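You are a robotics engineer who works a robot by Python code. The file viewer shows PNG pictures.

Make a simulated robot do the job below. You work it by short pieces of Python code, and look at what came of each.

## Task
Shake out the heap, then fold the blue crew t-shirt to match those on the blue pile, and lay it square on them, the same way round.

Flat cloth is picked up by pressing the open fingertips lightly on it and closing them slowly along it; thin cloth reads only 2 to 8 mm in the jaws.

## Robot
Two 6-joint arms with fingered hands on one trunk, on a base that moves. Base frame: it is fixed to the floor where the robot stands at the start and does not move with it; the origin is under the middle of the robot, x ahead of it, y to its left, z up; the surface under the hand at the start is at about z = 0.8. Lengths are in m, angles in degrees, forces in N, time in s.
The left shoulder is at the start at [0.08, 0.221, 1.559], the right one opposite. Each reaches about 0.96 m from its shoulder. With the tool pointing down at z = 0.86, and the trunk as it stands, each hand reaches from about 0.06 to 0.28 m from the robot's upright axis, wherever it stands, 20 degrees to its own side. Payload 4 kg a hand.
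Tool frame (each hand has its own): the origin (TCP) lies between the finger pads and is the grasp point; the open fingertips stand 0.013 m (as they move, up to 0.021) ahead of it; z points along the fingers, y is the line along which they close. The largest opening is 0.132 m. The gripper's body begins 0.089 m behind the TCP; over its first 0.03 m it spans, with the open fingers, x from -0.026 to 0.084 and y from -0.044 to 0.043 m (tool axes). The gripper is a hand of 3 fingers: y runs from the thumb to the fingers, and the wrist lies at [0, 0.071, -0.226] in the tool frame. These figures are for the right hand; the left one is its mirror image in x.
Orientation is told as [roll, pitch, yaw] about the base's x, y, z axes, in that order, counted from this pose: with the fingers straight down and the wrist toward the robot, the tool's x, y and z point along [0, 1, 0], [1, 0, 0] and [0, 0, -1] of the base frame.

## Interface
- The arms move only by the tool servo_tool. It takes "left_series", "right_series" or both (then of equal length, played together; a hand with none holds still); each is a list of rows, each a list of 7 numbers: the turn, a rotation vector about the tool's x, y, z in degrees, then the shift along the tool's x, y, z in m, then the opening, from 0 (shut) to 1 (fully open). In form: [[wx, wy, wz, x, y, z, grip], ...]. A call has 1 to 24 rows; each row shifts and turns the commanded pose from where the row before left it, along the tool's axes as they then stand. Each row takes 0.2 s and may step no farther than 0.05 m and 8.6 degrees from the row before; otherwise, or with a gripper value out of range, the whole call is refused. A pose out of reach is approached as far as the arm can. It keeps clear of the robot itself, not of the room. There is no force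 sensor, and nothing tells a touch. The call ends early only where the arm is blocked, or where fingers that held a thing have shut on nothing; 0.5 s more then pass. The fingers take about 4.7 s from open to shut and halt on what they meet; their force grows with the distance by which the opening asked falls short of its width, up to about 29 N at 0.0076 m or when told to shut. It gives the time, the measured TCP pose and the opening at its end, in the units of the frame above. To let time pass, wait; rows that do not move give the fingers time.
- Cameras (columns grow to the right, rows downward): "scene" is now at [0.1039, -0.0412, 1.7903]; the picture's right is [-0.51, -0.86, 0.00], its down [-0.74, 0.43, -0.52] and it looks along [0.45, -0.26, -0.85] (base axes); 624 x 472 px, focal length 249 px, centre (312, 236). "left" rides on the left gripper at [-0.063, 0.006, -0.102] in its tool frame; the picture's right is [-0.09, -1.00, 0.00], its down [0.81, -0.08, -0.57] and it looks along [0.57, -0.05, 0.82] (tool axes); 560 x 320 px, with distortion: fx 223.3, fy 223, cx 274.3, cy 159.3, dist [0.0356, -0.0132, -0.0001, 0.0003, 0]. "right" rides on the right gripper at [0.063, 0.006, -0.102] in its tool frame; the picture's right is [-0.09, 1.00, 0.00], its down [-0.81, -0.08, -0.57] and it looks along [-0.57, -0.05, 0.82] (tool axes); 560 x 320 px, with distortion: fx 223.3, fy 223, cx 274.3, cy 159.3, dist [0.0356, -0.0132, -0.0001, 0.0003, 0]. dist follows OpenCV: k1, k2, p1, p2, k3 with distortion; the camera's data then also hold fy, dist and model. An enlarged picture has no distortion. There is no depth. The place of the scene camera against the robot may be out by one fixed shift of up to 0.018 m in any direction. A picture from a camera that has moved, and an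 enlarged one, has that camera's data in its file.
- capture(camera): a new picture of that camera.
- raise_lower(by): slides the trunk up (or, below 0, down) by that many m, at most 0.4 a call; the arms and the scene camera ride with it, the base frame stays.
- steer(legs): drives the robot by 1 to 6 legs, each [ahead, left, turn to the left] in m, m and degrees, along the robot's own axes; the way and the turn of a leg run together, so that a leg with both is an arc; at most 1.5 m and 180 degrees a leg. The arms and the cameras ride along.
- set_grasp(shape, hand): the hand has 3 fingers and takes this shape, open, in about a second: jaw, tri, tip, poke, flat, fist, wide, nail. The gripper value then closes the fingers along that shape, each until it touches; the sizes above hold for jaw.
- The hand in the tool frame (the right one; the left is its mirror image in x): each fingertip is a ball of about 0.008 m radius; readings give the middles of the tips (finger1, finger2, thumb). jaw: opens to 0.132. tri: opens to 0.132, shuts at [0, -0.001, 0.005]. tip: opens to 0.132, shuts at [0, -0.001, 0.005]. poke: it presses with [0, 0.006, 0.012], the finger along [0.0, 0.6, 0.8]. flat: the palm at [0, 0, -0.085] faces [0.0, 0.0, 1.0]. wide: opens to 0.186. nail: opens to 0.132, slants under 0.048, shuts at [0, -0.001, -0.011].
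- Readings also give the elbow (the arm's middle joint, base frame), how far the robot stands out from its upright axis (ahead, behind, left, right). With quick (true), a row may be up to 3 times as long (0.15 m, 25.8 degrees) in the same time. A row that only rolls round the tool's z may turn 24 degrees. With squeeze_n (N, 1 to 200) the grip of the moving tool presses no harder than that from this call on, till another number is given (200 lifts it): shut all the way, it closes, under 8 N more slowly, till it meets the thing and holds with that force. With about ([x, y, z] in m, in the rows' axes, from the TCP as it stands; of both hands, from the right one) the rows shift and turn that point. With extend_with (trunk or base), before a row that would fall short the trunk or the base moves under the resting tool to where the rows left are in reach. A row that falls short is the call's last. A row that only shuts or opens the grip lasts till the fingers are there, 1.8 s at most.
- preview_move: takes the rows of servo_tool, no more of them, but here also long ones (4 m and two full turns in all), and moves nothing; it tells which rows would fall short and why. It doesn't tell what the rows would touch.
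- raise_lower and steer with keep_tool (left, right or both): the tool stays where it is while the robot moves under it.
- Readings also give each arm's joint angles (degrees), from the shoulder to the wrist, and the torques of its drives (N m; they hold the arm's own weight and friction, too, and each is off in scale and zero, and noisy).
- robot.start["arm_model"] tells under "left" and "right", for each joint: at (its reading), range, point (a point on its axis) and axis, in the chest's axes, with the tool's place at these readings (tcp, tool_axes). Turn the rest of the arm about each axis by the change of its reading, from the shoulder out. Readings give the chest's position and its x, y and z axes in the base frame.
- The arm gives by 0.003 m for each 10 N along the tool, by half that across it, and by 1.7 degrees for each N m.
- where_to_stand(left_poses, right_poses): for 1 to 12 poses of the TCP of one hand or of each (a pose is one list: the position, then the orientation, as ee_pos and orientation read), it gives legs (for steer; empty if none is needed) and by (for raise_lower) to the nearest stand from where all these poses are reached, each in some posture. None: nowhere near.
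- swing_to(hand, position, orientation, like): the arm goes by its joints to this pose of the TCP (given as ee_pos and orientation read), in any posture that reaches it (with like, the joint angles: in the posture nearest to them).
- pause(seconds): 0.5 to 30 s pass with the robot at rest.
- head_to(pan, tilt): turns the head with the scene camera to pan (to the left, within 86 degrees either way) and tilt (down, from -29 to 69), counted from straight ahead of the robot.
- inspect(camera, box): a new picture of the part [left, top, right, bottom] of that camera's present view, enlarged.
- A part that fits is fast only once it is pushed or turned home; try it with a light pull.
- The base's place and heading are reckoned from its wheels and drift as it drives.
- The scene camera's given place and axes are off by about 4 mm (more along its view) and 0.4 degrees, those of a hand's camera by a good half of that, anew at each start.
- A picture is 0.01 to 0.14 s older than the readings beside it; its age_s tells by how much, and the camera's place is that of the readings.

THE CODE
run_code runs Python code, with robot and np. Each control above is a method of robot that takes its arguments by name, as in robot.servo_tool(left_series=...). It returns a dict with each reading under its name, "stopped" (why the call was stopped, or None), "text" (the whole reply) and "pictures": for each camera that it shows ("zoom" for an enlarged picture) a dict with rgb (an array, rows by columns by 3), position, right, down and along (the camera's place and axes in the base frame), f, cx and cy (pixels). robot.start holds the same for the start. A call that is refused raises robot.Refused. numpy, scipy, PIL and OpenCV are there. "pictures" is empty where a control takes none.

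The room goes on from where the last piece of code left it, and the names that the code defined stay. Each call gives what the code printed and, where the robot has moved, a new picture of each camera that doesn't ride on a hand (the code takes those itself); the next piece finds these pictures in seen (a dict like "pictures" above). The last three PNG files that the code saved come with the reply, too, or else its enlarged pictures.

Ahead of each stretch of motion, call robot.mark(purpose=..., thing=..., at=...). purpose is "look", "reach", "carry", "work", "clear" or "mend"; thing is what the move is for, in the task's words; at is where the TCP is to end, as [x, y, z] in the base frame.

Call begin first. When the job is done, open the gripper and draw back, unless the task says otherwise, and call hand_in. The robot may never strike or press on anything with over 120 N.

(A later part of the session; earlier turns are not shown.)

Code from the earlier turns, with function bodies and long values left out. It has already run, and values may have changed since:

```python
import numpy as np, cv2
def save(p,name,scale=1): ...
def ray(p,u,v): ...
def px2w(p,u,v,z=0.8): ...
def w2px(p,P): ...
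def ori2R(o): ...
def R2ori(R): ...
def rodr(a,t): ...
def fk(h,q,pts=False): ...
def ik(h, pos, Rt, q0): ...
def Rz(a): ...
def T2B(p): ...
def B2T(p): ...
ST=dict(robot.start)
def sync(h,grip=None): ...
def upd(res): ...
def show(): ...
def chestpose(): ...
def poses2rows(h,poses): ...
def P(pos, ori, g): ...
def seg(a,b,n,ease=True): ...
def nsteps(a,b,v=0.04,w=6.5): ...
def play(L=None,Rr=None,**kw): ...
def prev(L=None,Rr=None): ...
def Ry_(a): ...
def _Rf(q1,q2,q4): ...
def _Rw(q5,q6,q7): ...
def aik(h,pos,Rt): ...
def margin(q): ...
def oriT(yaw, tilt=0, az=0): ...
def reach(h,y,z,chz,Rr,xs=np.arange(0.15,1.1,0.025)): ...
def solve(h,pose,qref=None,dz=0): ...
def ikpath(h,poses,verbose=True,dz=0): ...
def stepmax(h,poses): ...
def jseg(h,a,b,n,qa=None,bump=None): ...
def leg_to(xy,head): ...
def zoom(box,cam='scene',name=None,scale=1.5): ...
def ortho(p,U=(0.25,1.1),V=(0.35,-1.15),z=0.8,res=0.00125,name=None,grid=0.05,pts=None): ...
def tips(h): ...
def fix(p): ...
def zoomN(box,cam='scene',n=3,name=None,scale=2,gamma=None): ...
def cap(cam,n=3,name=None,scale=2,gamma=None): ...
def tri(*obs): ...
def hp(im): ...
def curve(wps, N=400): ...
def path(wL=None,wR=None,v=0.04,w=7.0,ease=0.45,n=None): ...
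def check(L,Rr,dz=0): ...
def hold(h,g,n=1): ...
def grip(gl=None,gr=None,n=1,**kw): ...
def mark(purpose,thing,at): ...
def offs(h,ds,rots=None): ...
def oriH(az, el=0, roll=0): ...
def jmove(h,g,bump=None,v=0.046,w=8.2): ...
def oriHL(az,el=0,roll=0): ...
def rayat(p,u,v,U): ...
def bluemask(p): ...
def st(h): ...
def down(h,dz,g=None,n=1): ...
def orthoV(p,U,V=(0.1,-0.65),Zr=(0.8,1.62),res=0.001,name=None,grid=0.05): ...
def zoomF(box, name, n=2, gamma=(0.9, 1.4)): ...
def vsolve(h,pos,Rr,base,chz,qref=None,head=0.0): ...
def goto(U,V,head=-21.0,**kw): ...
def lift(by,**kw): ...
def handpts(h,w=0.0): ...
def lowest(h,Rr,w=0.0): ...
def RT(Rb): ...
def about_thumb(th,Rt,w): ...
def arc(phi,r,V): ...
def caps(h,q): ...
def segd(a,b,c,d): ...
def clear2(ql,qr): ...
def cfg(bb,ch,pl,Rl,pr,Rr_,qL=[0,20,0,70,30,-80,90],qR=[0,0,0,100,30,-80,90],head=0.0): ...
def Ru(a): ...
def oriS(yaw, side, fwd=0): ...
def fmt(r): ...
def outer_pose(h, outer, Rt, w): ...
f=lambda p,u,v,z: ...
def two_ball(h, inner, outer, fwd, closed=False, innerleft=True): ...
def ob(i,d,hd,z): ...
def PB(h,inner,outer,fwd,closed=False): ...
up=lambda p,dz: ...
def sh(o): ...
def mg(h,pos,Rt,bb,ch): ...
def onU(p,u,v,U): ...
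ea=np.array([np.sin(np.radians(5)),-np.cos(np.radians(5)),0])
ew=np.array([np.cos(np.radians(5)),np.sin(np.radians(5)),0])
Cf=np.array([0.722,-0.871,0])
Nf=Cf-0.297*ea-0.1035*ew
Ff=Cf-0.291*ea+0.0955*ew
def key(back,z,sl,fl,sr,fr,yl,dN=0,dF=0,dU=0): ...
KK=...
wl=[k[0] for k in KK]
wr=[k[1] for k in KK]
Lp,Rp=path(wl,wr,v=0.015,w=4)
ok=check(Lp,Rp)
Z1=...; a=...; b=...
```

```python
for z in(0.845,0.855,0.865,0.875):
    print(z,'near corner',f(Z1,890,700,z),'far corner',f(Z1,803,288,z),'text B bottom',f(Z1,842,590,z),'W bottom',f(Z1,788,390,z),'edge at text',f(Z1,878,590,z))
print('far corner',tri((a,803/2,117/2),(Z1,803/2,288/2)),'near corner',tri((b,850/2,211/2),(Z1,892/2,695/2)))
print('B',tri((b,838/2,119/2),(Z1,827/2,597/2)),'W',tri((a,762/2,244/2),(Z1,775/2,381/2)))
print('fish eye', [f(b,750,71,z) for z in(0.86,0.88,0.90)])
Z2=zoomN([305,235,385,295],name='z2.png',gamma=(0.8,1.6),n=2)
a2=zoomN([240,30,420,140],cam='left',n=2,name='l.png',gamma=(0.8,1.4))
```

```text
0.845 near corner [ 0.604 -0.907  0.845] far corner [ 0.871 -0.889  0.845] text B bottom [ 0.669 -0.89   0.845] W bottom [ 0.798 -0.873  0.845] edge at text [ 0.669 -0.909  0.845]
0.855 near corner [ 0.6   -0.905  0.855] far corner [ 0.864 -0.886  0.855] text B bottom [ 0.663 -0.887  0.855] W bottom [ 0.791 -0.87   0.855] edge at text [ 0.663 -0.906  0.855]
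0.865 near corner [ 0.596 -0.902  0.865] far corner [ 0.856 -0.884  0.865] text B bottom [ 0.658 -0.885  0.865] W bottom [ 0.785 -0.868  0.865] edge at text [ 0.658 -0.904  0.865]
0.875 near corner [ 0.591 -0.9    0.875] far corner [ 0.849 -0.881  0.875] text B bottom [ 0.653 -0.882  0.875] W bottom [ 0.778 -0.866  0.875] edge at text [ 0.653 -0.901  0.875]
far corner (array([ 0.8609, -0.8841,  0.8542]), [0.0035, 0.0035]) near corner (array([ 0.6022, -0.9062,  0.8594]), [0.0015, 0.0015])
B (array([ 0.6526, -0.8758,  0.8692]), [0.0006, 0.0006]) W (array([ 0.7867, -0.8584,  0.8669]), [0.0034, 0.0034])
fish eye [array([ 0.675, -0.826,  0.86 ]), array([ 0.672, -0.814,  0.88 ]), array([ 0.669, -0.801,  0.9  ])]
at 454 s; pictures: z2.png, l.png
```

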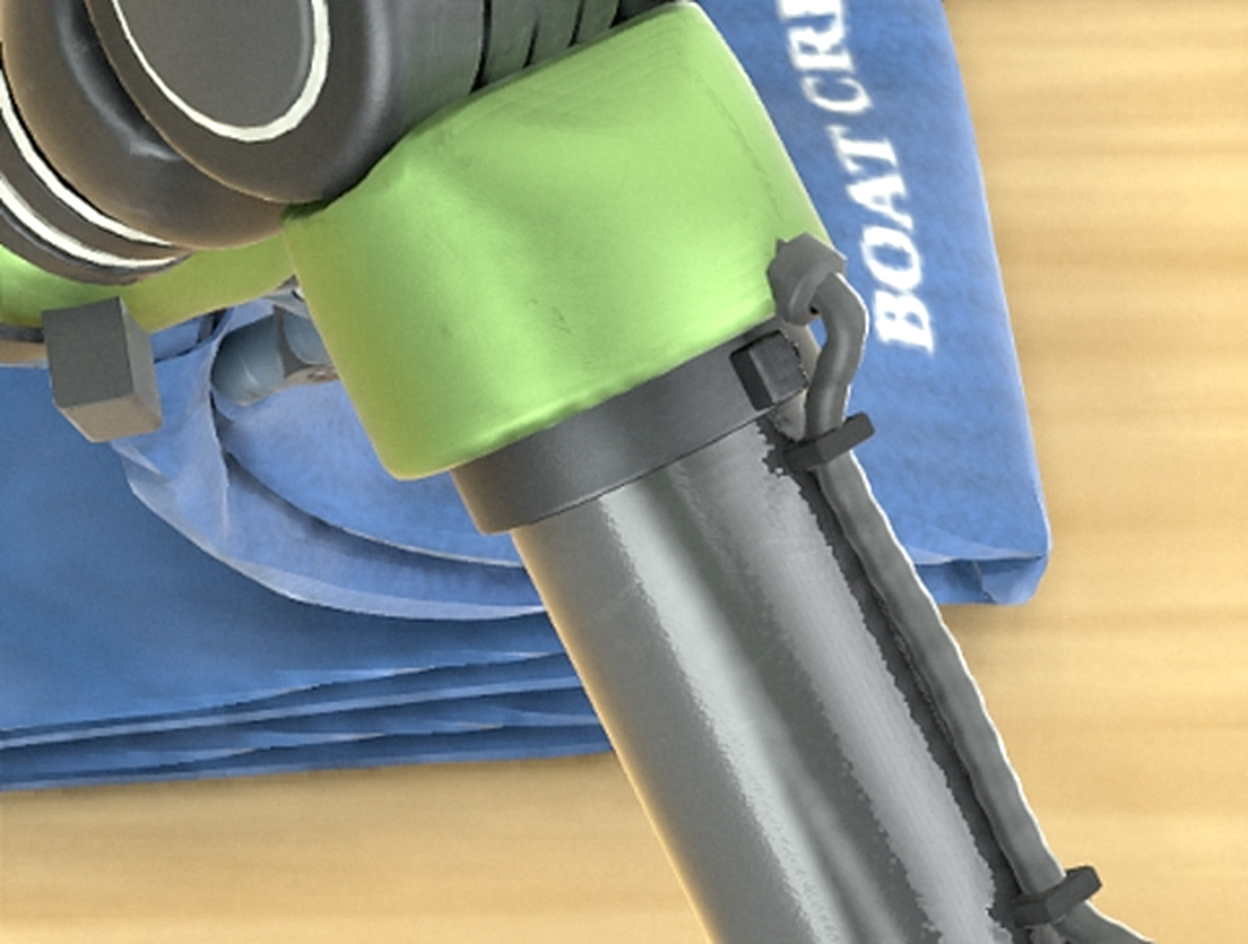

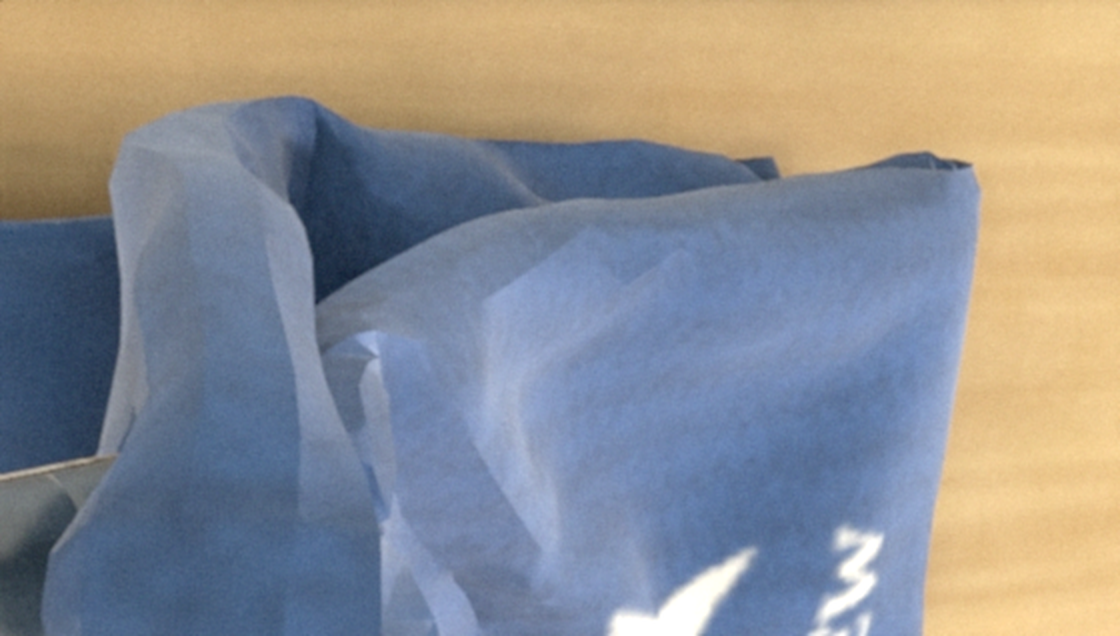

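```python
KK=[key(0.052,0.932,-22,15,-16,10,82),key(0.014,0.88,-26,14,-20,7,79)]
wl=[k[0] for k in KK]; wr=[k[1] for k in KK]
Lp,Rp=path(wl,wr,v=0.013,w=4)
ok=check(Lp,Rp); prev(Lp,Rp)
if ok:
    mark('carry','folded blue crew t-shirt',[0.694,-0.592,0.88])
    play(Lp,Rp); show()
    Z1=zoomN([255,175,415,305],name='z1.png',gamma=(0.85,1.5),n=1)
    b=cap('right',1,'r.png',gamma=(0.8,1.2)); a=cap('left',1,'l.png',gamma=(0.8,1.2))
```

```text
left margins [37, 37, 36, 36, 35, 35, 34, 34, 33, 33, 33, 33, 33] maxjump 4.5 end q [  4.  34.   0.  37.  67. -82.  53.]
  n 13 step (np.float64(0.9), np.float64(0.013))
right margins [23, 24, 25, 26, 27, 28, 30, 31, 32, 34, 35, 36, 37] maxjump 3.5 end q [-41.  18.   0.  75.  14. -78. 121.]
  n 13 step (np.float64(1.0), np.float64(0.013))
every row is in reach
left fingertips at the last pose, as now bent (base frame): [[0.546, -0.828, 0.876], [0.524, -0.82, 0.87], [0.525, -0.839, 0.882]]
right fingertips at the last pose, as now bent (base frame): [[0.35, -0.785, 0.881], [0.326, -0.779, 0.879], [0.342, -0.764, 0.877]]
left T [ 0.7925 -0.5847  0.8794] [-18.7  23.1  78.6] w 0.0128 err [0.2 2.  0.1] q [4.7, 32.0, 0.0, 40.7, 66.3, -83.3, 55.0]
right T [ 0.5944 -0.597   0.8796] [  4.8 -20.6 -83.5] w 0.0115 err [ 0.6  0.9 -0.4] q [-41.5, 17.2, 0.0, 75.4, 13.8, -78.3, 121.4]
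t 457.7 stopped None base [-0.1347, -0.6933, -21.1] chest [-0.1283, -0.6906, 1.4856]
at 458 s; pictures: scene, z1.png, r.png, l.png
```

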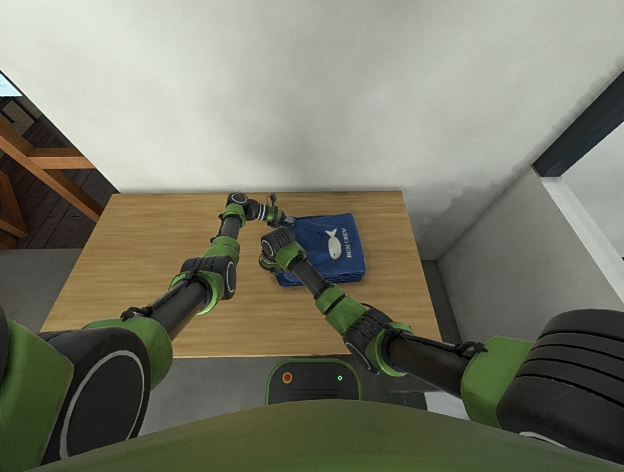

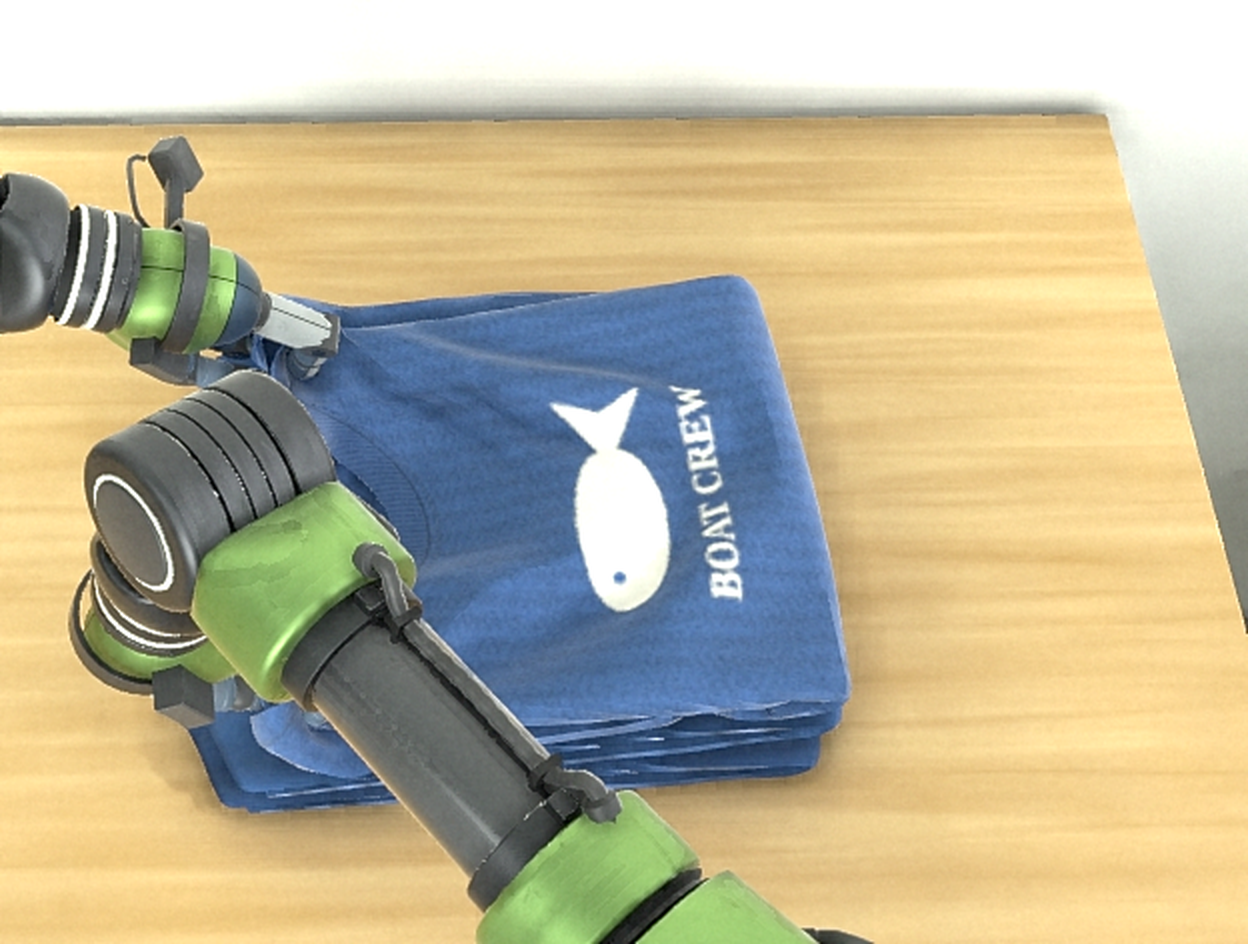

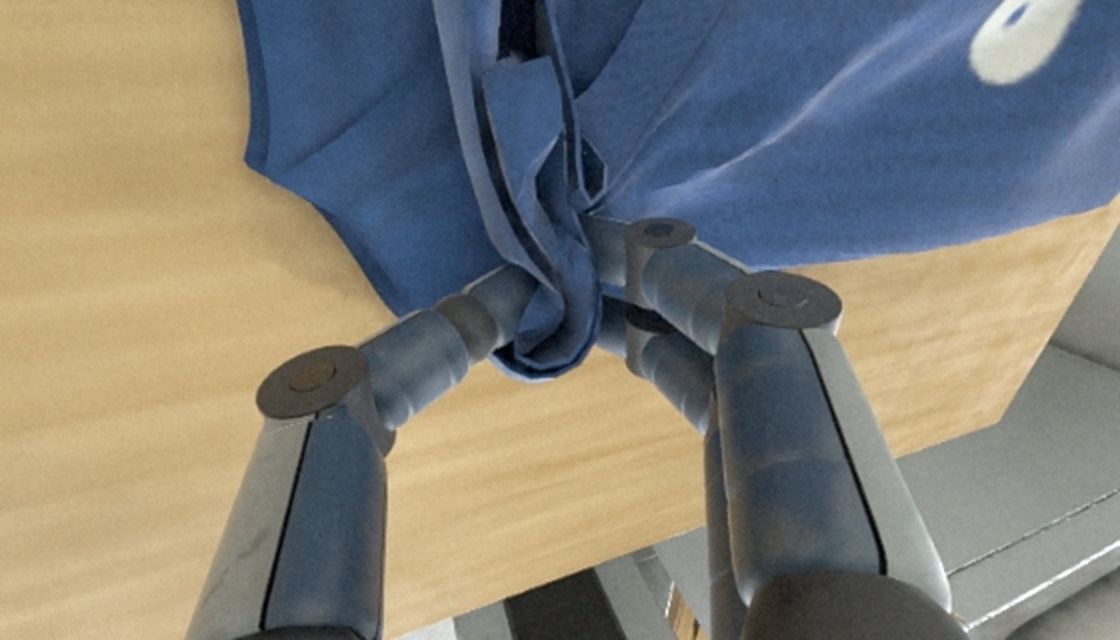

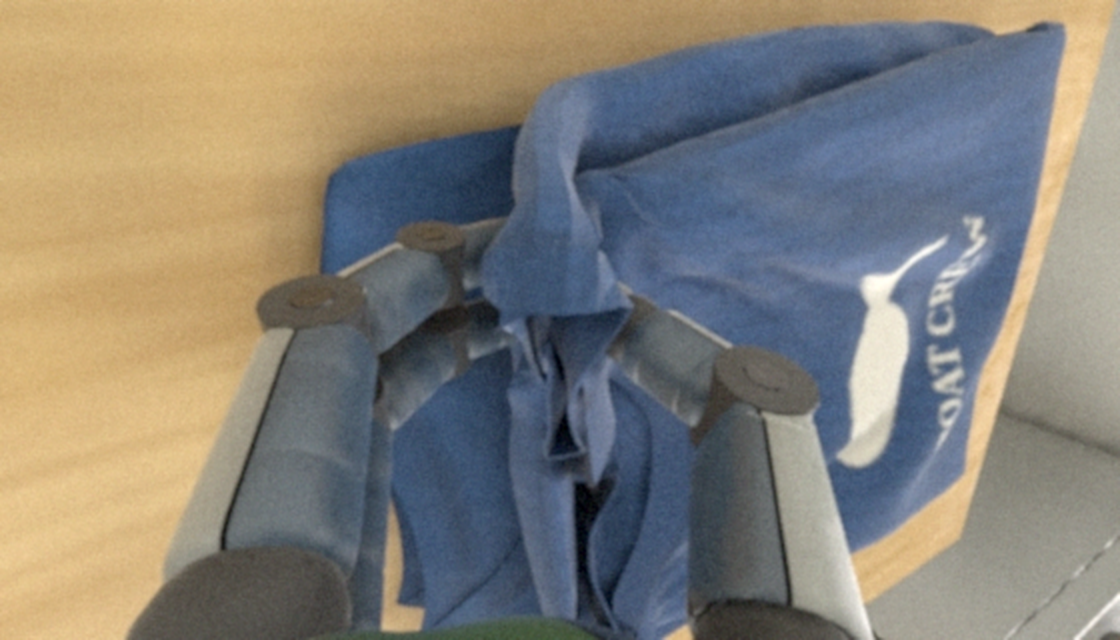

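```python
ortho(Z1,(0.50,0.92),(-0.46,-0.94),0.855,0.00045,name='o.png')
print('far corner',tri((a,1063/2,26/2),(Z1,745/2,282/2)))
print('near corner',f(Z1,850,697,0.858),'pile near corner',f(Z1,840,722,0.838), 'neck low',f(Z1,428,520,0.85),'fish eye',tri((b,1016/2,15/2),(Z1,620/2,577/2)))
print('pile print: neck low (0.69,-0.596) text bottom (0.64,-0.797)/(0.775,-0.786)')
a2=zoomN([210,100,360,320],cam='left',n=2,name='l.png',gamma=(0.8,1.5)); b2=zoomN([200,0,380,200],cam='right',n=2,name='r.png',gamma=(0.8,1.5))
```

```text
far corner (array([ 0.8569, -0.8487,  0.8678]), [0.0016, 0.0016])
near corner [ 0.601 -0.883  0.858] pile near corner [ 0.595 -0.881  0.838] neck low [ 0.709 -0.665  0.85 ] fish eye (array([ 0.6667, -0.7675,  0.863 ]), [0.0003, 0.0003])
pile print: neck low (0.69,-0.596) text bottom (0.64,-0.797)/(0.775,-0.786)
at 458 s; pictures: o.png, l.png, r.png
```

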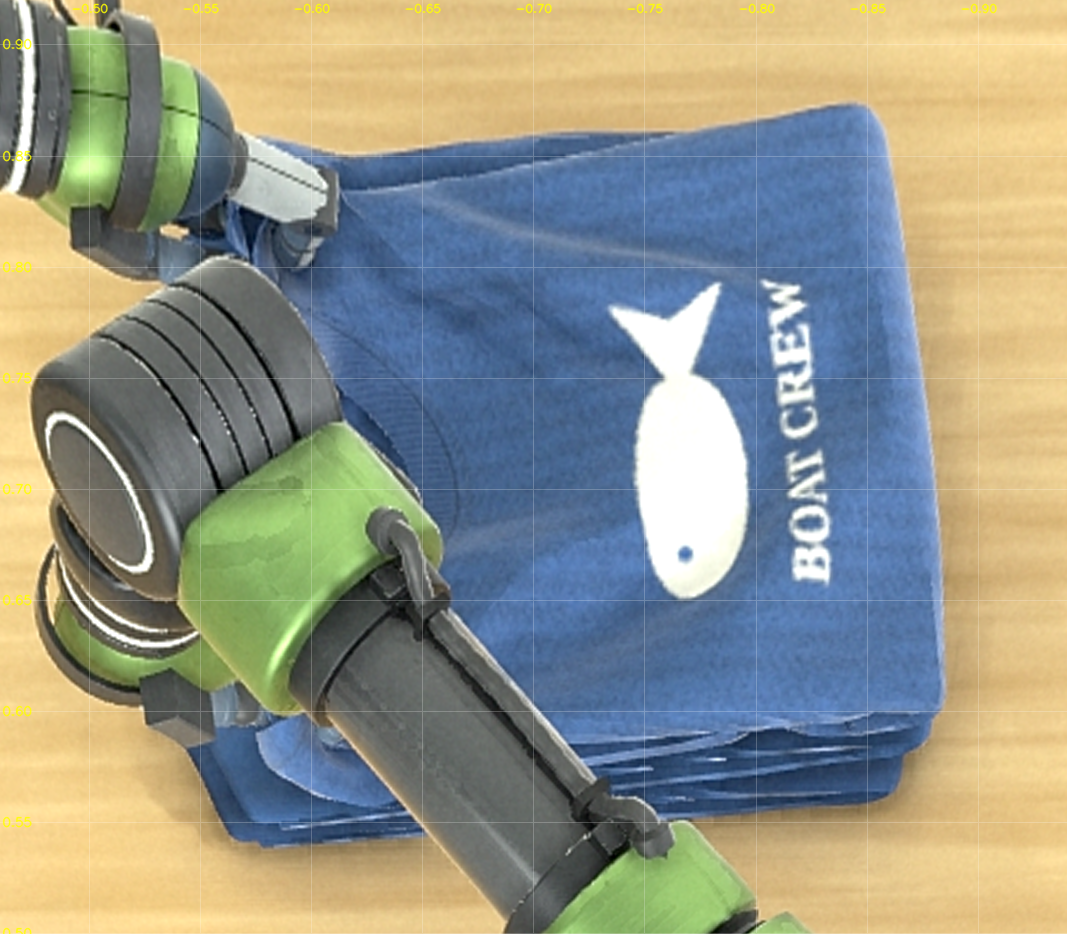

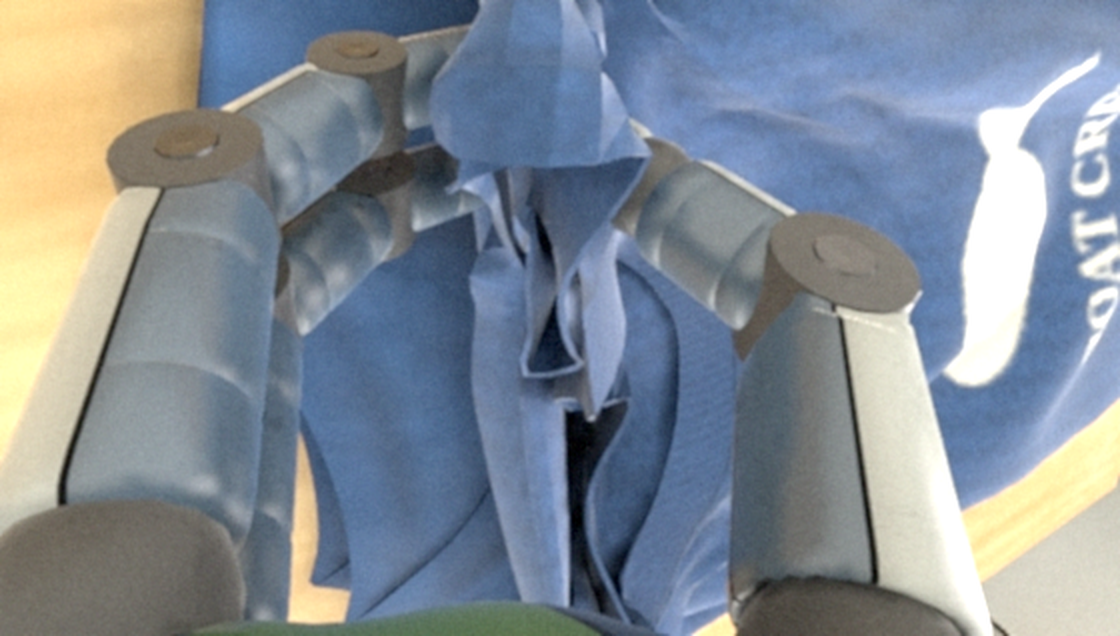

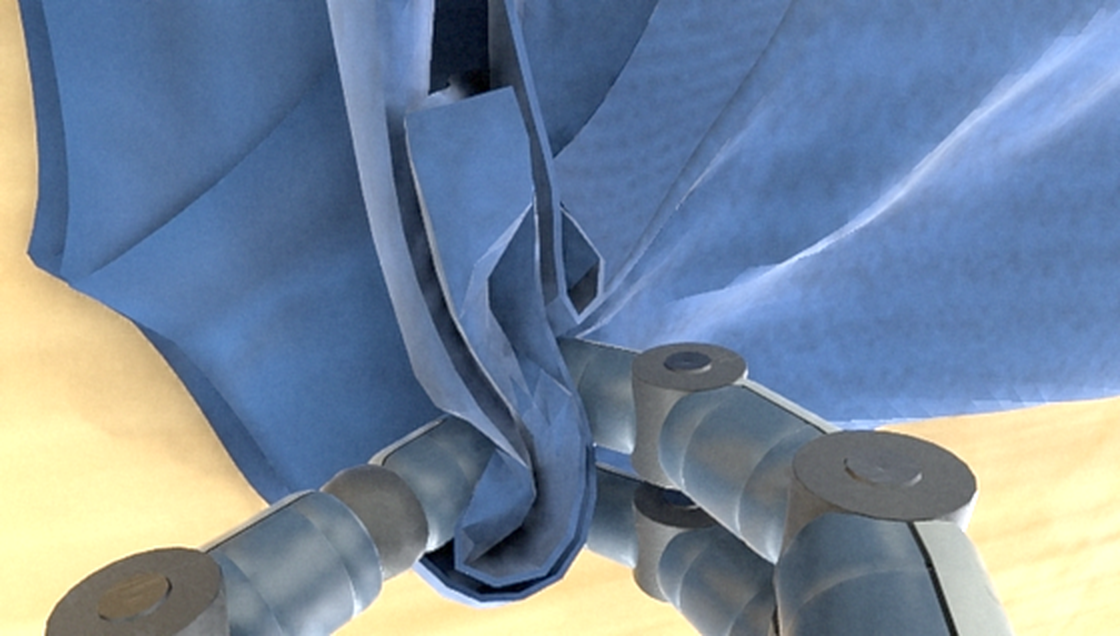

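```python
qL=ST['left_joint angles']; qR=ST['right_joint angles']
bb=(0.123,-0.696); ch=1.4856
for V in(-0.93,-0.95):
  for z in(1.125,1.14):
    print(V,z,[(s,fr,mg('right',[0.596,V,z],oriS(-84,s,fr),bb,ch)) for s in(10,20) for fr in(28,34,40)], mg('left',[0.796,V+0.03,z],oriS(93,2,23),bb,ch))
for V,z in((-0.575,0.853),(-0.53,0.85),(-0.50,0.86)):
    print(V,z,[(y,s,fl,mg('left',[0.79,V,z],oriS(y,s,fl),bb,ch)) for y in(80,95) for s in(-26,-10,0) for fl in(8,14)])
```

```text
-0.93 1.125 [(10, 28, 2), (10, 34, 7), (10, 40, 11), (20, 28, 4), (20, 34, 8), (20, 40, 13)] 44
-0.93 1.14 [(10, 28, 0), (10, 34, 5), (10, 40, 10), (20, 28, 3), (20, 34, 7), (20, 40, 12)] 42
-0.95 1.125 [(10, 28, 0), (10, 34, 4), (10, 40, 9), (20, 28, 1), (20, 34, 6), (20, 40, 10)] 46
-0.95 1.14 [(10, 28, -2), (10, 34, 3), (10, 40, 8), (20, 28, 1), (20, 34, 5), (20, 40, 9)] 44
-0.575 0.853 [(80, -26, 8, -99), (80, -26, 14, 20), (80, -10, 8, 31), (80, -10, 14, 38), (80, 0, 8, 38), (80, 0, 14, 40), (95, -26, 8, -99), (95, -26, 14, 32), (95, -10, 8, 41), (95, -10, 14, 46), (95, 0, 8, 45), (95, 0, 14, 48)]
-0.53 0.85 [(80, -26, 8, -99), (80, -26, 14, -99), (80, -10, 8, 28), (80, -10, 14, 36), (80, 0, 8, 36), (80, 0, 14, 38), (95, -26, 8, -99), (95, -26, 14, 26), (95, -10, 8, 38), (95, -10, 14, 43), (95, 0, 8, 43), (95, 0, 14, 45)]
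-0.5 0.86 [(80, -26, 8, -99), (80, -26, 14, -99), (80, -10, 8, 31), (80, -10, 14, 32), (80, 0, 8, 32), (80, 0, 14, 34), (95, -26, 8, -99), (95, -26, 14, 27), (95, -10, 8, 37), (95, -10, 14, 39), (95, 0, 8, 39), (95, 0, 14, 42)]
at 458 s; pictures: none, as the robot has not moved
```

```python
KK=[key(0.10,0.985,-17,16,-11,14,85,dU=-0.003),key(0.20,1.08,-9,19,-1,23,89,dN=-0.008,dU=-0.01),key(0.29,1.137,-2,22,7,33,92,dN=-0.016,dU=-0.025),key(0.345,1.14,1,23,10,37,93,dN=-0.022,dU=-0.037)]
wl=[k[0] for k in KK]; wr=[k[1] for k in KK]
print([B2T(k[0]).round(3) for k in wl],[B2T(k[0]).round(3) for k in wr])
Lp,Rp=path(wl,wr,v=0.017,w=4)
ok=check(Lp,Rp)
if ok:
    mark('mend','lay the folded blue crew t-shirt square on the pile',[0.686,-0.933,1.138])
    play(Lp,Rp); show()
    Z1=zoomN([255,175,415,305],name='z1.png',gamma=(0.85,1.5),n=1)
    Z2=zoomN([335,235,405,295],name='z2.png',gamma=(0.8,1.6),n=1)
    b=cap('right',1,'r.png',gamma=(0.8,1.2))
```

```text
[array([ 0.797, -0.672,  0.982]), array([ 0.799, -0.772,  1.074]), array([ 0.792, -0.862,  1.131]), array([ 0.785, -0.916,  1.134])] [array([ 0.599, -0.684,  0.985]), array([ 0.6  , -0.791,  1.08 ]), array([ 0.593, -0.889,  1.137]), array([ 0.586, -0.95 ,  1.14 ])]
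left margins [33, 33, 33, 34, 34, 35, 36, 36, 37, 37, 37, 38, 38, 38, 38, 38, 39, 39, 39, 39, 39, 39, 39, 40, 41, 42, 43, 44, 45] maxjump 5.4 end q [-38.  45.   0.  68.  18. -70. 122.]
  n 29 step (np.float64(1.2), np.float64(0.016))
right margins [36, 35, 33, 31, 30, 28, 27, 25, 24, 23, 22, 21, 19, 18, 17, 16, 15, 14, 13, 12, 11, 10, 9, 8, 8, 7, 6, 5, 4] maxjump 4.6 end q [  29.   -4.    0.  136.   65. -111.   81.]
  n 29 step (np.float64(1.9), np.float64(0.017))
left T [ 0.7839 -0.9153  1.1345] [-23.1   0.2  92.6] w 0.0124 err [-0.5  1.5  0.5] q [-37.7, 43.5, 0.0, 70.4, 18.3, -71.9, 122.8]
right T [ 0.5854 -0.949   1.1398] [ 37.5   6.  -85.1] w 0.0113 err [-0.4  1.1 -0.2] q [28.5, -4.9, 0.0, 137.4, 64.7, -111.1, 81.7]
t 465.7 stopped None base [-0.1347, -0.6933, -21.1] chest [-0.1299, -0.6931, 1.4856]
at 466 s; pictures: scene, z1.png, z2.png, r.png
```

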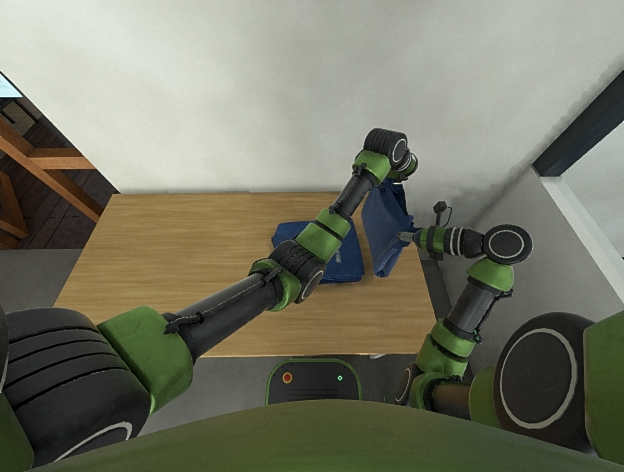

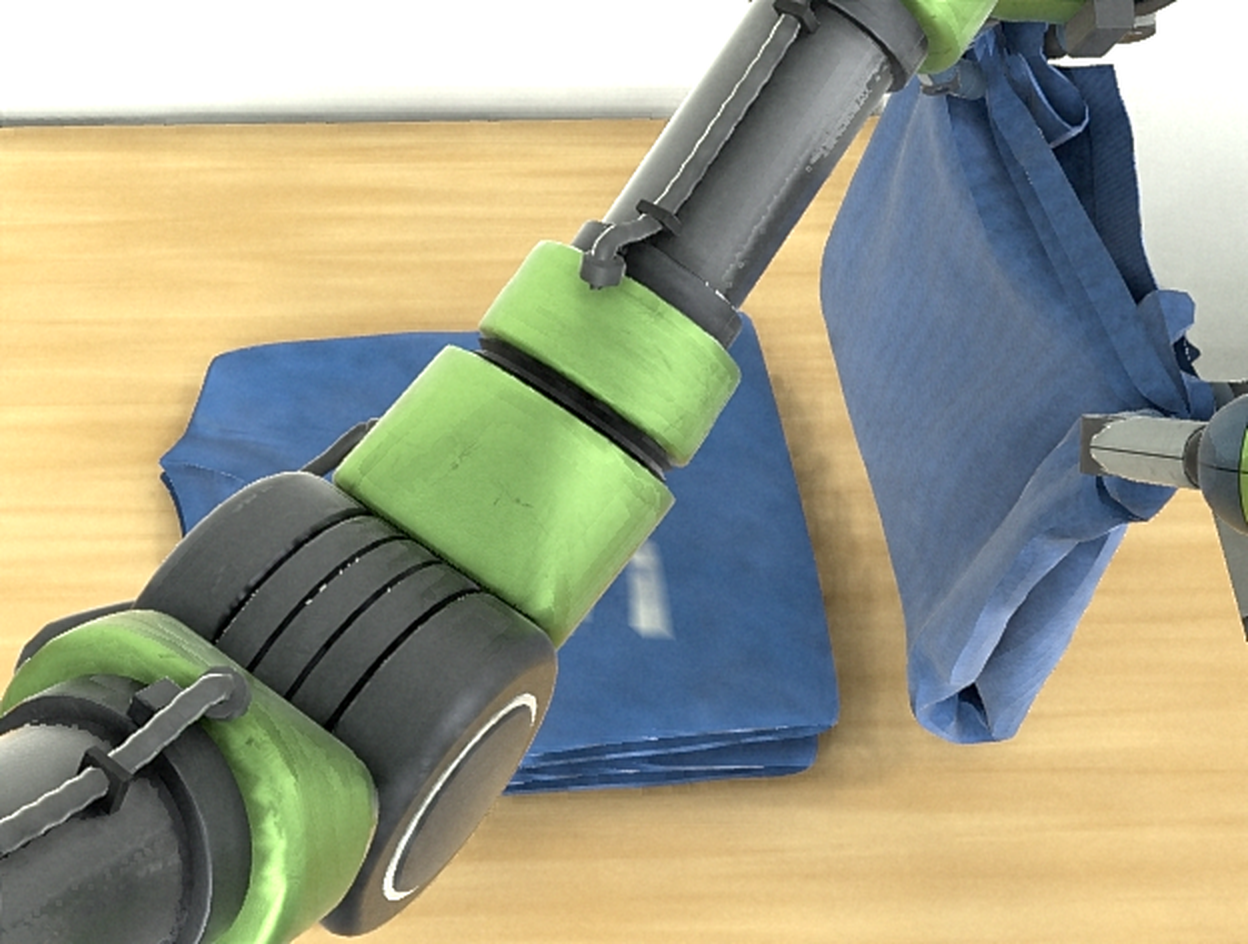

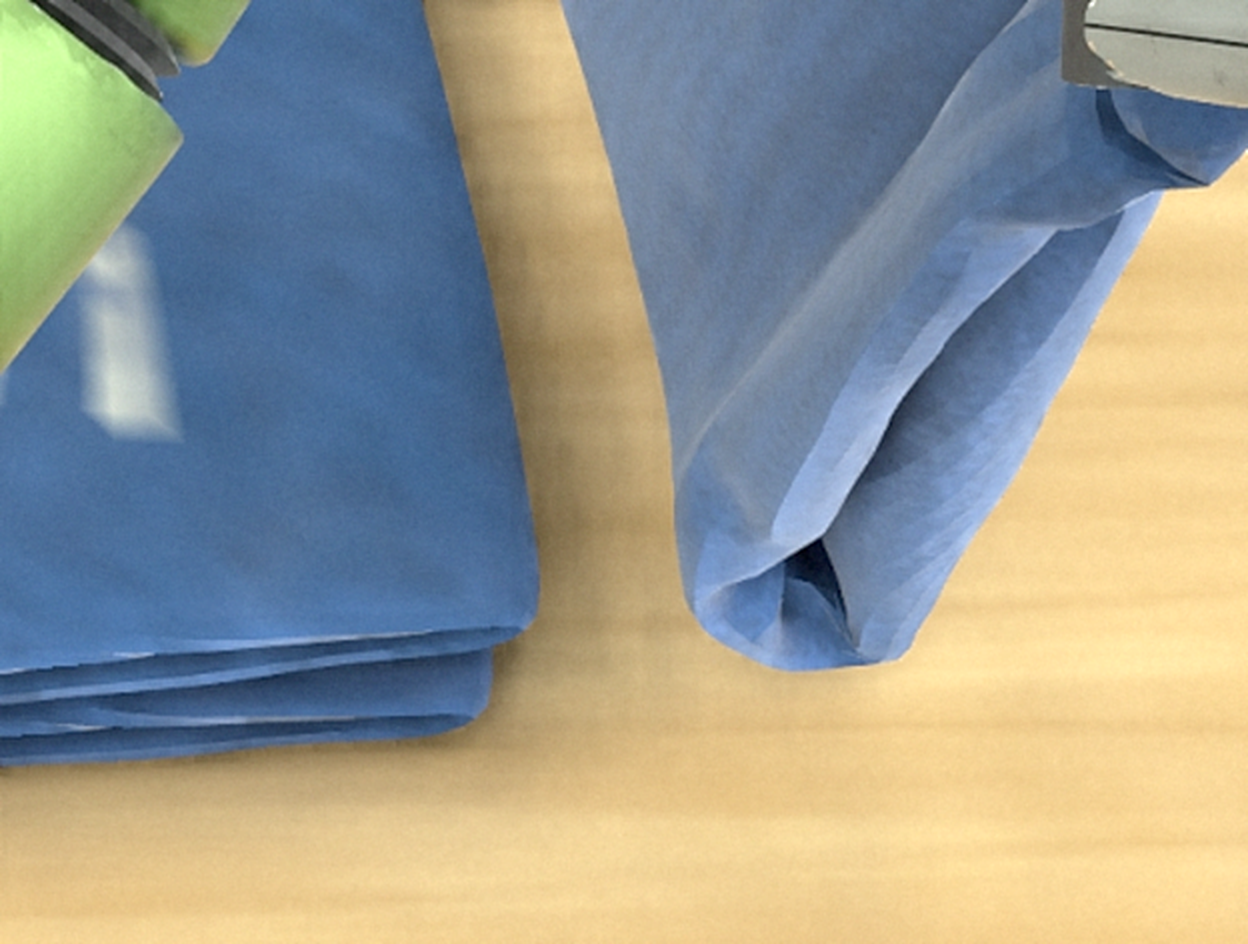

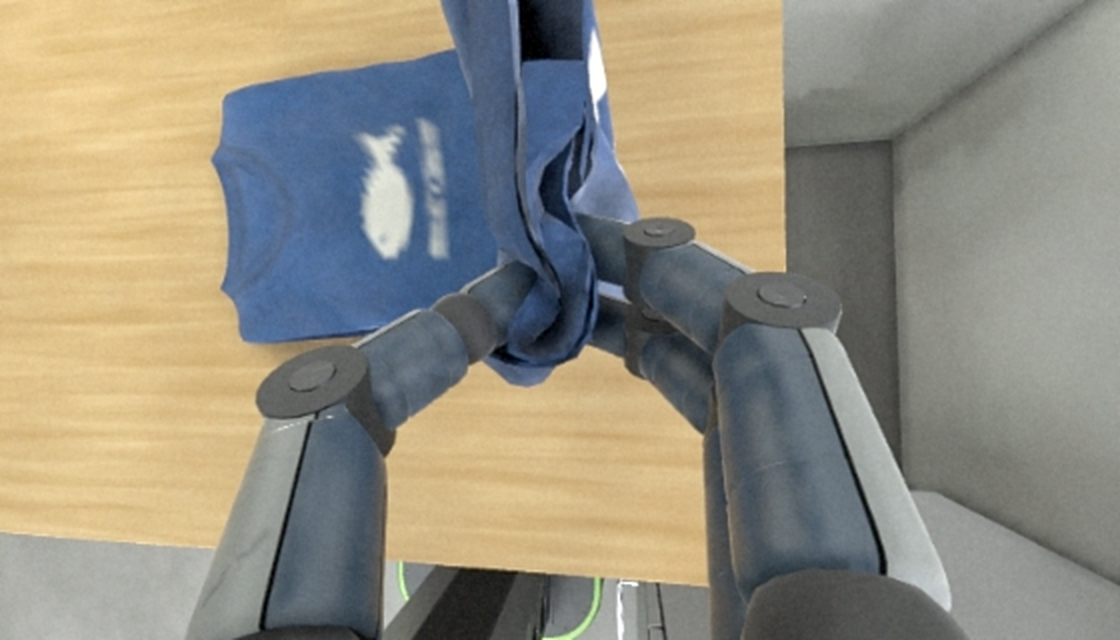

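```python
KK=[key(0.315,1.113,0,22,9,34,93,dN=-0.012,dU=-0.03),key(0.21,1.093,-7,20,1,26,90,dN=-0.004,dU=-0.018),key(0.148,1.052,-12,18,-6,19,88,dU=-0.011),key(0.104,0.995,-17,16,-11,14,86,dU=-0.007),key(0.07,0.935,-21,15,-16,10,85,dU=-0.005)]
wl=[k[0] for k in KK]; wr=[k[1] for k in KK]
print([B2T(k[0]).round(3) for k in wl],[B2T(k[0]).round(3) for k in wr])
Lp,Rp=path(wl,wr,v=0.014,w=4)
ok=check(Lp,Rp)
if ok:
    mark('carry','lay the folded blue crew t-shirt square on the pile',[0.693,-0.648,0.933])
    play(Lp,Rp); show()
    Z1=zoomN([255,175,415,305],name='z1.png',gamma=(0.85,1.5),n=1)
    b=cap('right',1,'r.png',gamma=(0.8,1.2)); a=cap('left',1,'l.png',gamma=(0.8,1.2))
```

```text
[array([ 0.789, -0.887,  1.107]), array([ 0.792, -0.782,  1.087]), array([ 0.794, -0.72 ,  1.047]), array([ 0.794, -0.676,  0.992]), array([ 0.793, -0.643,  0.933])] [array([ 0.59 , -0.91 ,  1.113]), array([ 0.593, -0.797,  1.093]), array([ 0.595, -0.732,  1.052]), array([ 0.595, -0.688,  0.995]), array([ 0.594, -0.654,  0.935])]
left margins [45, 45, 45, 45, 44, 44, 43, 42, 41, 40, 39, 38, 38, 37, 37, 37, 37, 37, 36, 36, 36, 36, 36, 37, 37, 37, 37, 37, 37] maxjump 2.7 end q [ -3.  26.   0.  61.  62. -78.  75.]
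  n 29 step (np.float64(1.0), np.float64(0.014))
right margins [5, 6, 8, 9, 10, 11, 11, 11, 12, 12, 13, 13, 14, 16, 16, 16, 17, 17, 18, 19, 20, 21, 22, 23, 24, 25, 27, 28, 28] maxjump 3.4 end q [-35.   9.   0.  95.  17. -87. 116.]
  n 29 step (np.float64(1.8), np.float64(0.014))
left T [ 0.7924 -0.641   0.9333] [-16.6  19.5  85.2] w 0.0124 err [0.1 1.6 0.3] q [-2.9, 25.1, 0.0, 63.5, 61.2, -78.2, 76.7]
right T [ 0.5942 -0.6524  0.9342] [  8.3 -17.1 -83.7] w 0.0113 err [ 0.6  1.4 -0.8] q [-35.5, 9.0, 0.0, 95.4, 16.7, -86.9, 116.9]
t 474.5 stopped None base [-0.1347, -0.6933, -21.1] chest [-0.1287, -0.6909, 1.4856]
at 474 s; pictures: scene, z1.png, r.png, l.png
```

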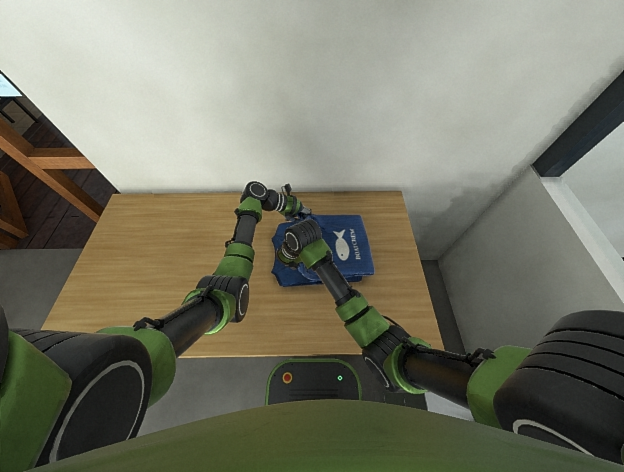

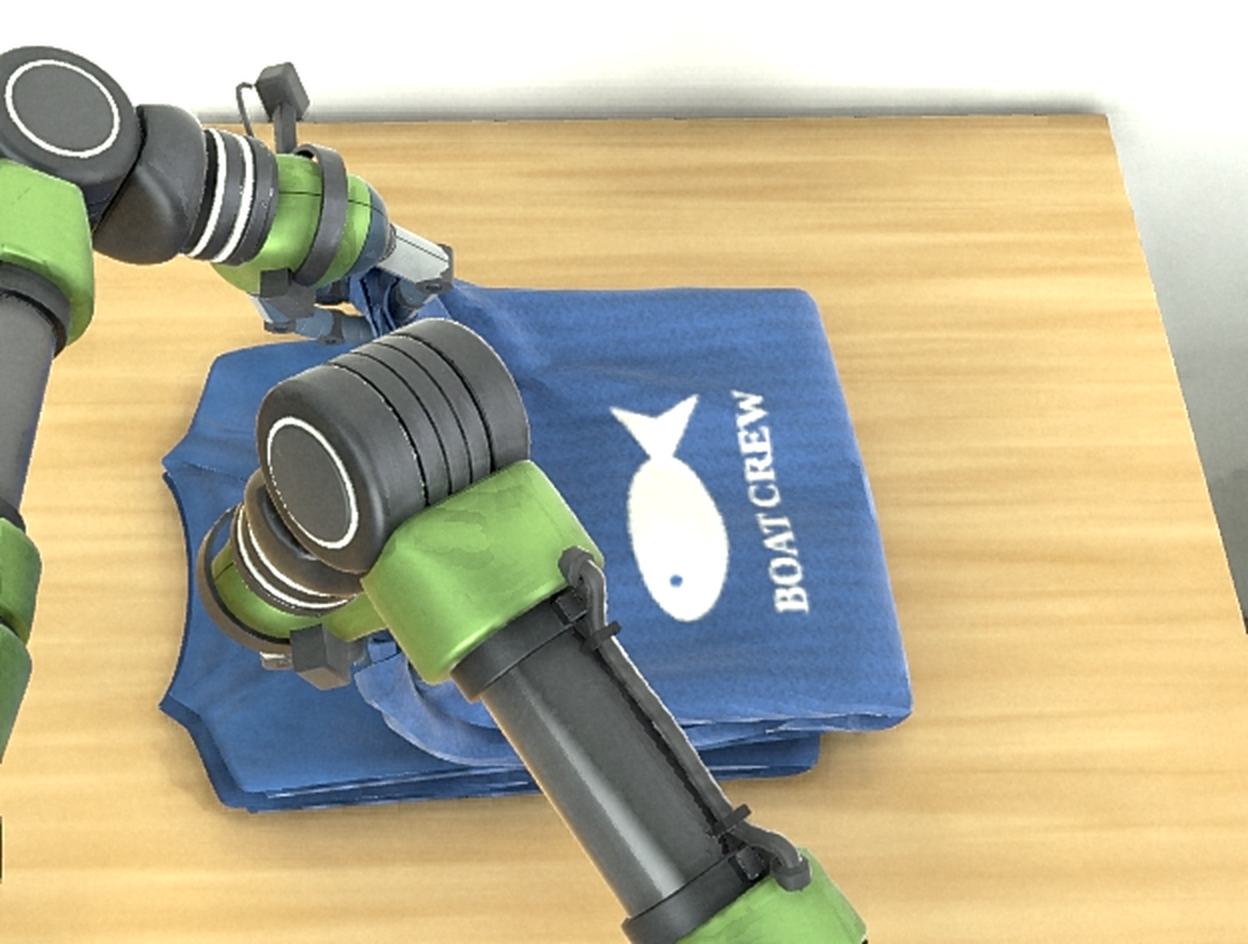

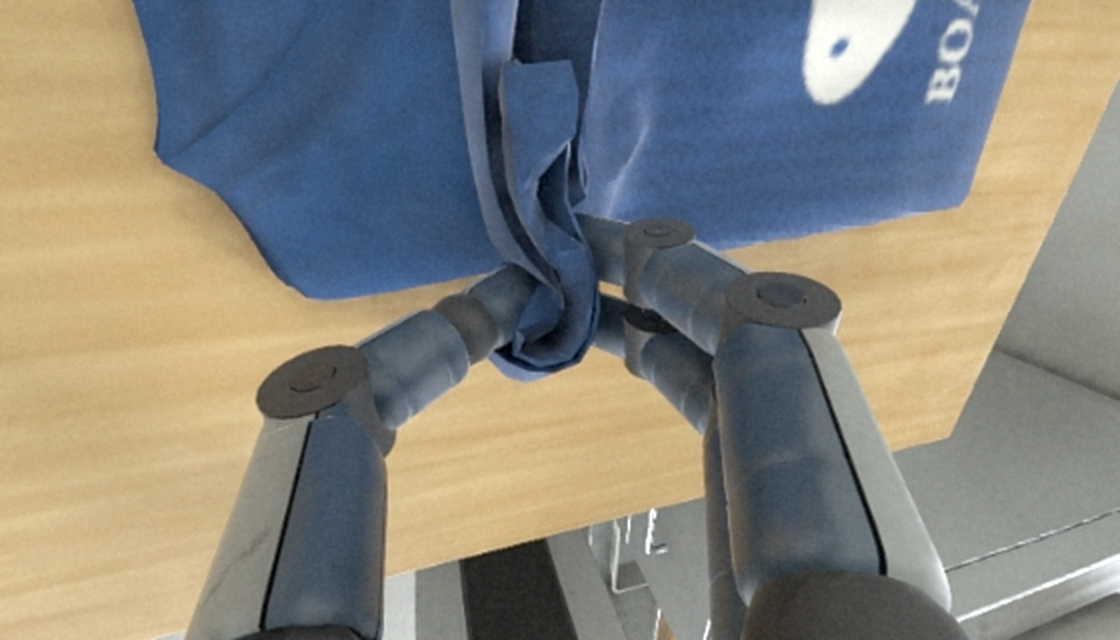

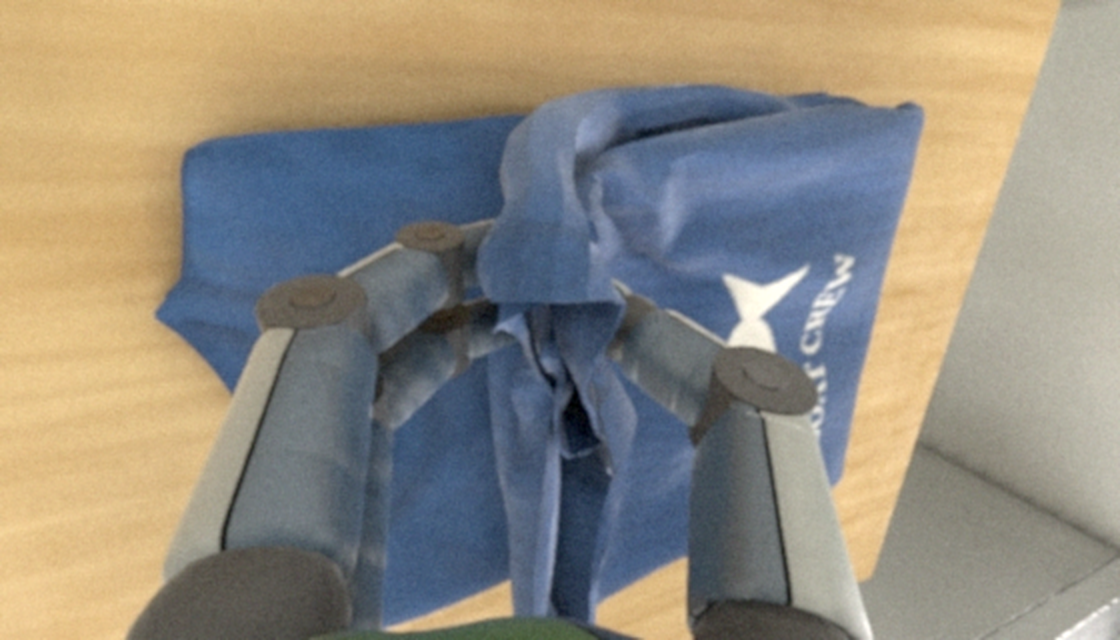

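```python
print('far corner',tri((a,922/2,106/2),(Z1,812/2,292/2)),'near corner',tri((b,966/2,203/2),(Z1,910/2,708/2)),'eye',tri((b,838/2,46/2),(Z1,677/2,580/2)))
print(f(Z1,912,712,0.85),f(Z1,815,295,0.85),'text B',f(Z1,808,605,0.86),'W',f(Z1,765,395,0.86))
KK=[key(0.034,0.885,-23,15,-19,8,85,dU=-0.003),key(0.016,0.858,-24,14,-20,6,86,dU=-0.002)]
wl=[k[0] for k in KK]; wr=[k[1] for k in KK]
print([B2T(k[0]).round(3) for k in wl],[B2T(k[0]).round(3) for k in wr])
Lp,Rp=path(wl,wr,v=0.011,w=4)
ok=check(Lp,Rp); prev(Lp,Rp)
```

```text
far corner (array([ 0.8549, -0.8887,  0.8583]), [0.0033, 0.0033]) near corner (array([ 0.5942, -0.9135,  0.8597]), [0.0005, 0.0005]) eye (array([ 0.665 , -0.7979,  0.8628]), [0.0004, 0.0004])
[ 0.596 -0.917  0.85 ] [ 0.863 -0.894  0.85 ] text B [ 0.652 -0.867  0.86 ] W [ 0.785 -0.856  0.86 ]
[array([ 0.792, -0.607,  0.884]), array([ 0.791, -0.589,  0.858])] [array([ 0.593, -0.618,  0.885]), array([ 0.592, -0.6  ,  0.858])]
left margins [37, 37, 37, 38, 38, 38, 38, 38, 38, 35, 33] maxjump 3.8 end q [  4.  33.   0.  35.  68. -76.  56.]
  n 11 step (np.float64(0.6), np.float64(0.01))
right margins [29, 30, 31, 32, 33, 35, 36, 37, 38, 40, 40] maxjump 2.9 end q [-41.  18.   0.  70.  15. -75. 120.]
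  n 11 step (np.float64(0.7), np.float64(0.01))
every row is in reach
left fingertips at the last pose, as now bent (base frame): [[0.543, -0.828, 0.853], [0.521, -0.822, 0.849], [0.524, -0.84, 0.861]]
right fingertips at the last pose, as now bent (base frame): [[0.347, -0.785, 0.858], [0.324, -0.78, 0.857], [0.34, -0.765, 0.855]]
at 474 s; pictures: scene
```

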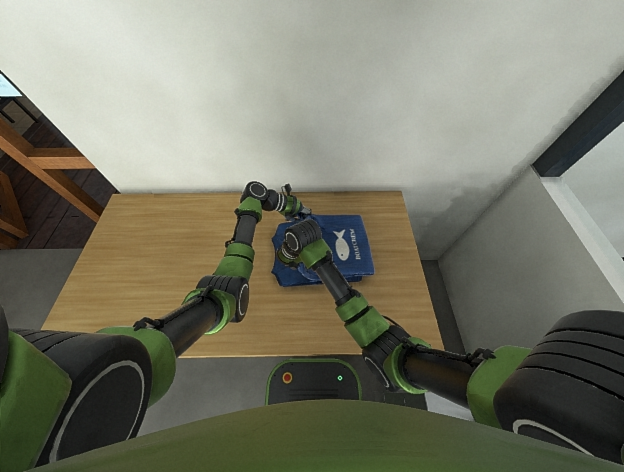

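```python
mark('carry','lay the folded blue crew t-shirt square on the pile',[0.692,-0.595,0.858])
play(Lp,Rp); show()
print([B2T(t).round(4) for t in tips('left')]); print([B2T(t).round(4) for t in tips('right')])
Z1=zoomN([255,175,415,305],name='z1.png',gamma=(0.85,1.5),n=1)
b=cap('right',1,'r.png',gamma=(0.8,1.3)); a=cap('left',1,'l.png',gamma=(0.8,1.3))
```

```text
left T [ 0.7908 -0.5879  0.859 ] [-16.   22.9  85.8] w 0.0124 err [-0.   0.8  1.2] q [3.8, 31.1, 0.0, 39.2, 67.4, -76.9, 57.7]
right T [ 0.5924 -0.5995  0.8587] [  3.8 -20.6 -83.6] w 0.0113 err [0.2 0.5 0.7] q [-41.2, 17.7, 0.0, 71.1, 14.5, -75.4, 120.8]
t 477.1 stopped None base [-0.1347, -0.6933, -21.1] chest [-0.1291, -0.6908, 1.4857]
[array([ 0.8046, -0.5791,  0.8542]), array([ 0.781 , -0.581 ,  0.8507]), array([ 0.7905, -0.5964,  0.862 ])]
[array([ 0.6054, -0.6082,  0.8596]), array([ 0.5826, -0.6134,  0.8587]), array([ 0.5919, -0.5933,  0.8554])]
at 477 s; pictures: scene, z1.png, r.png, l.png
```

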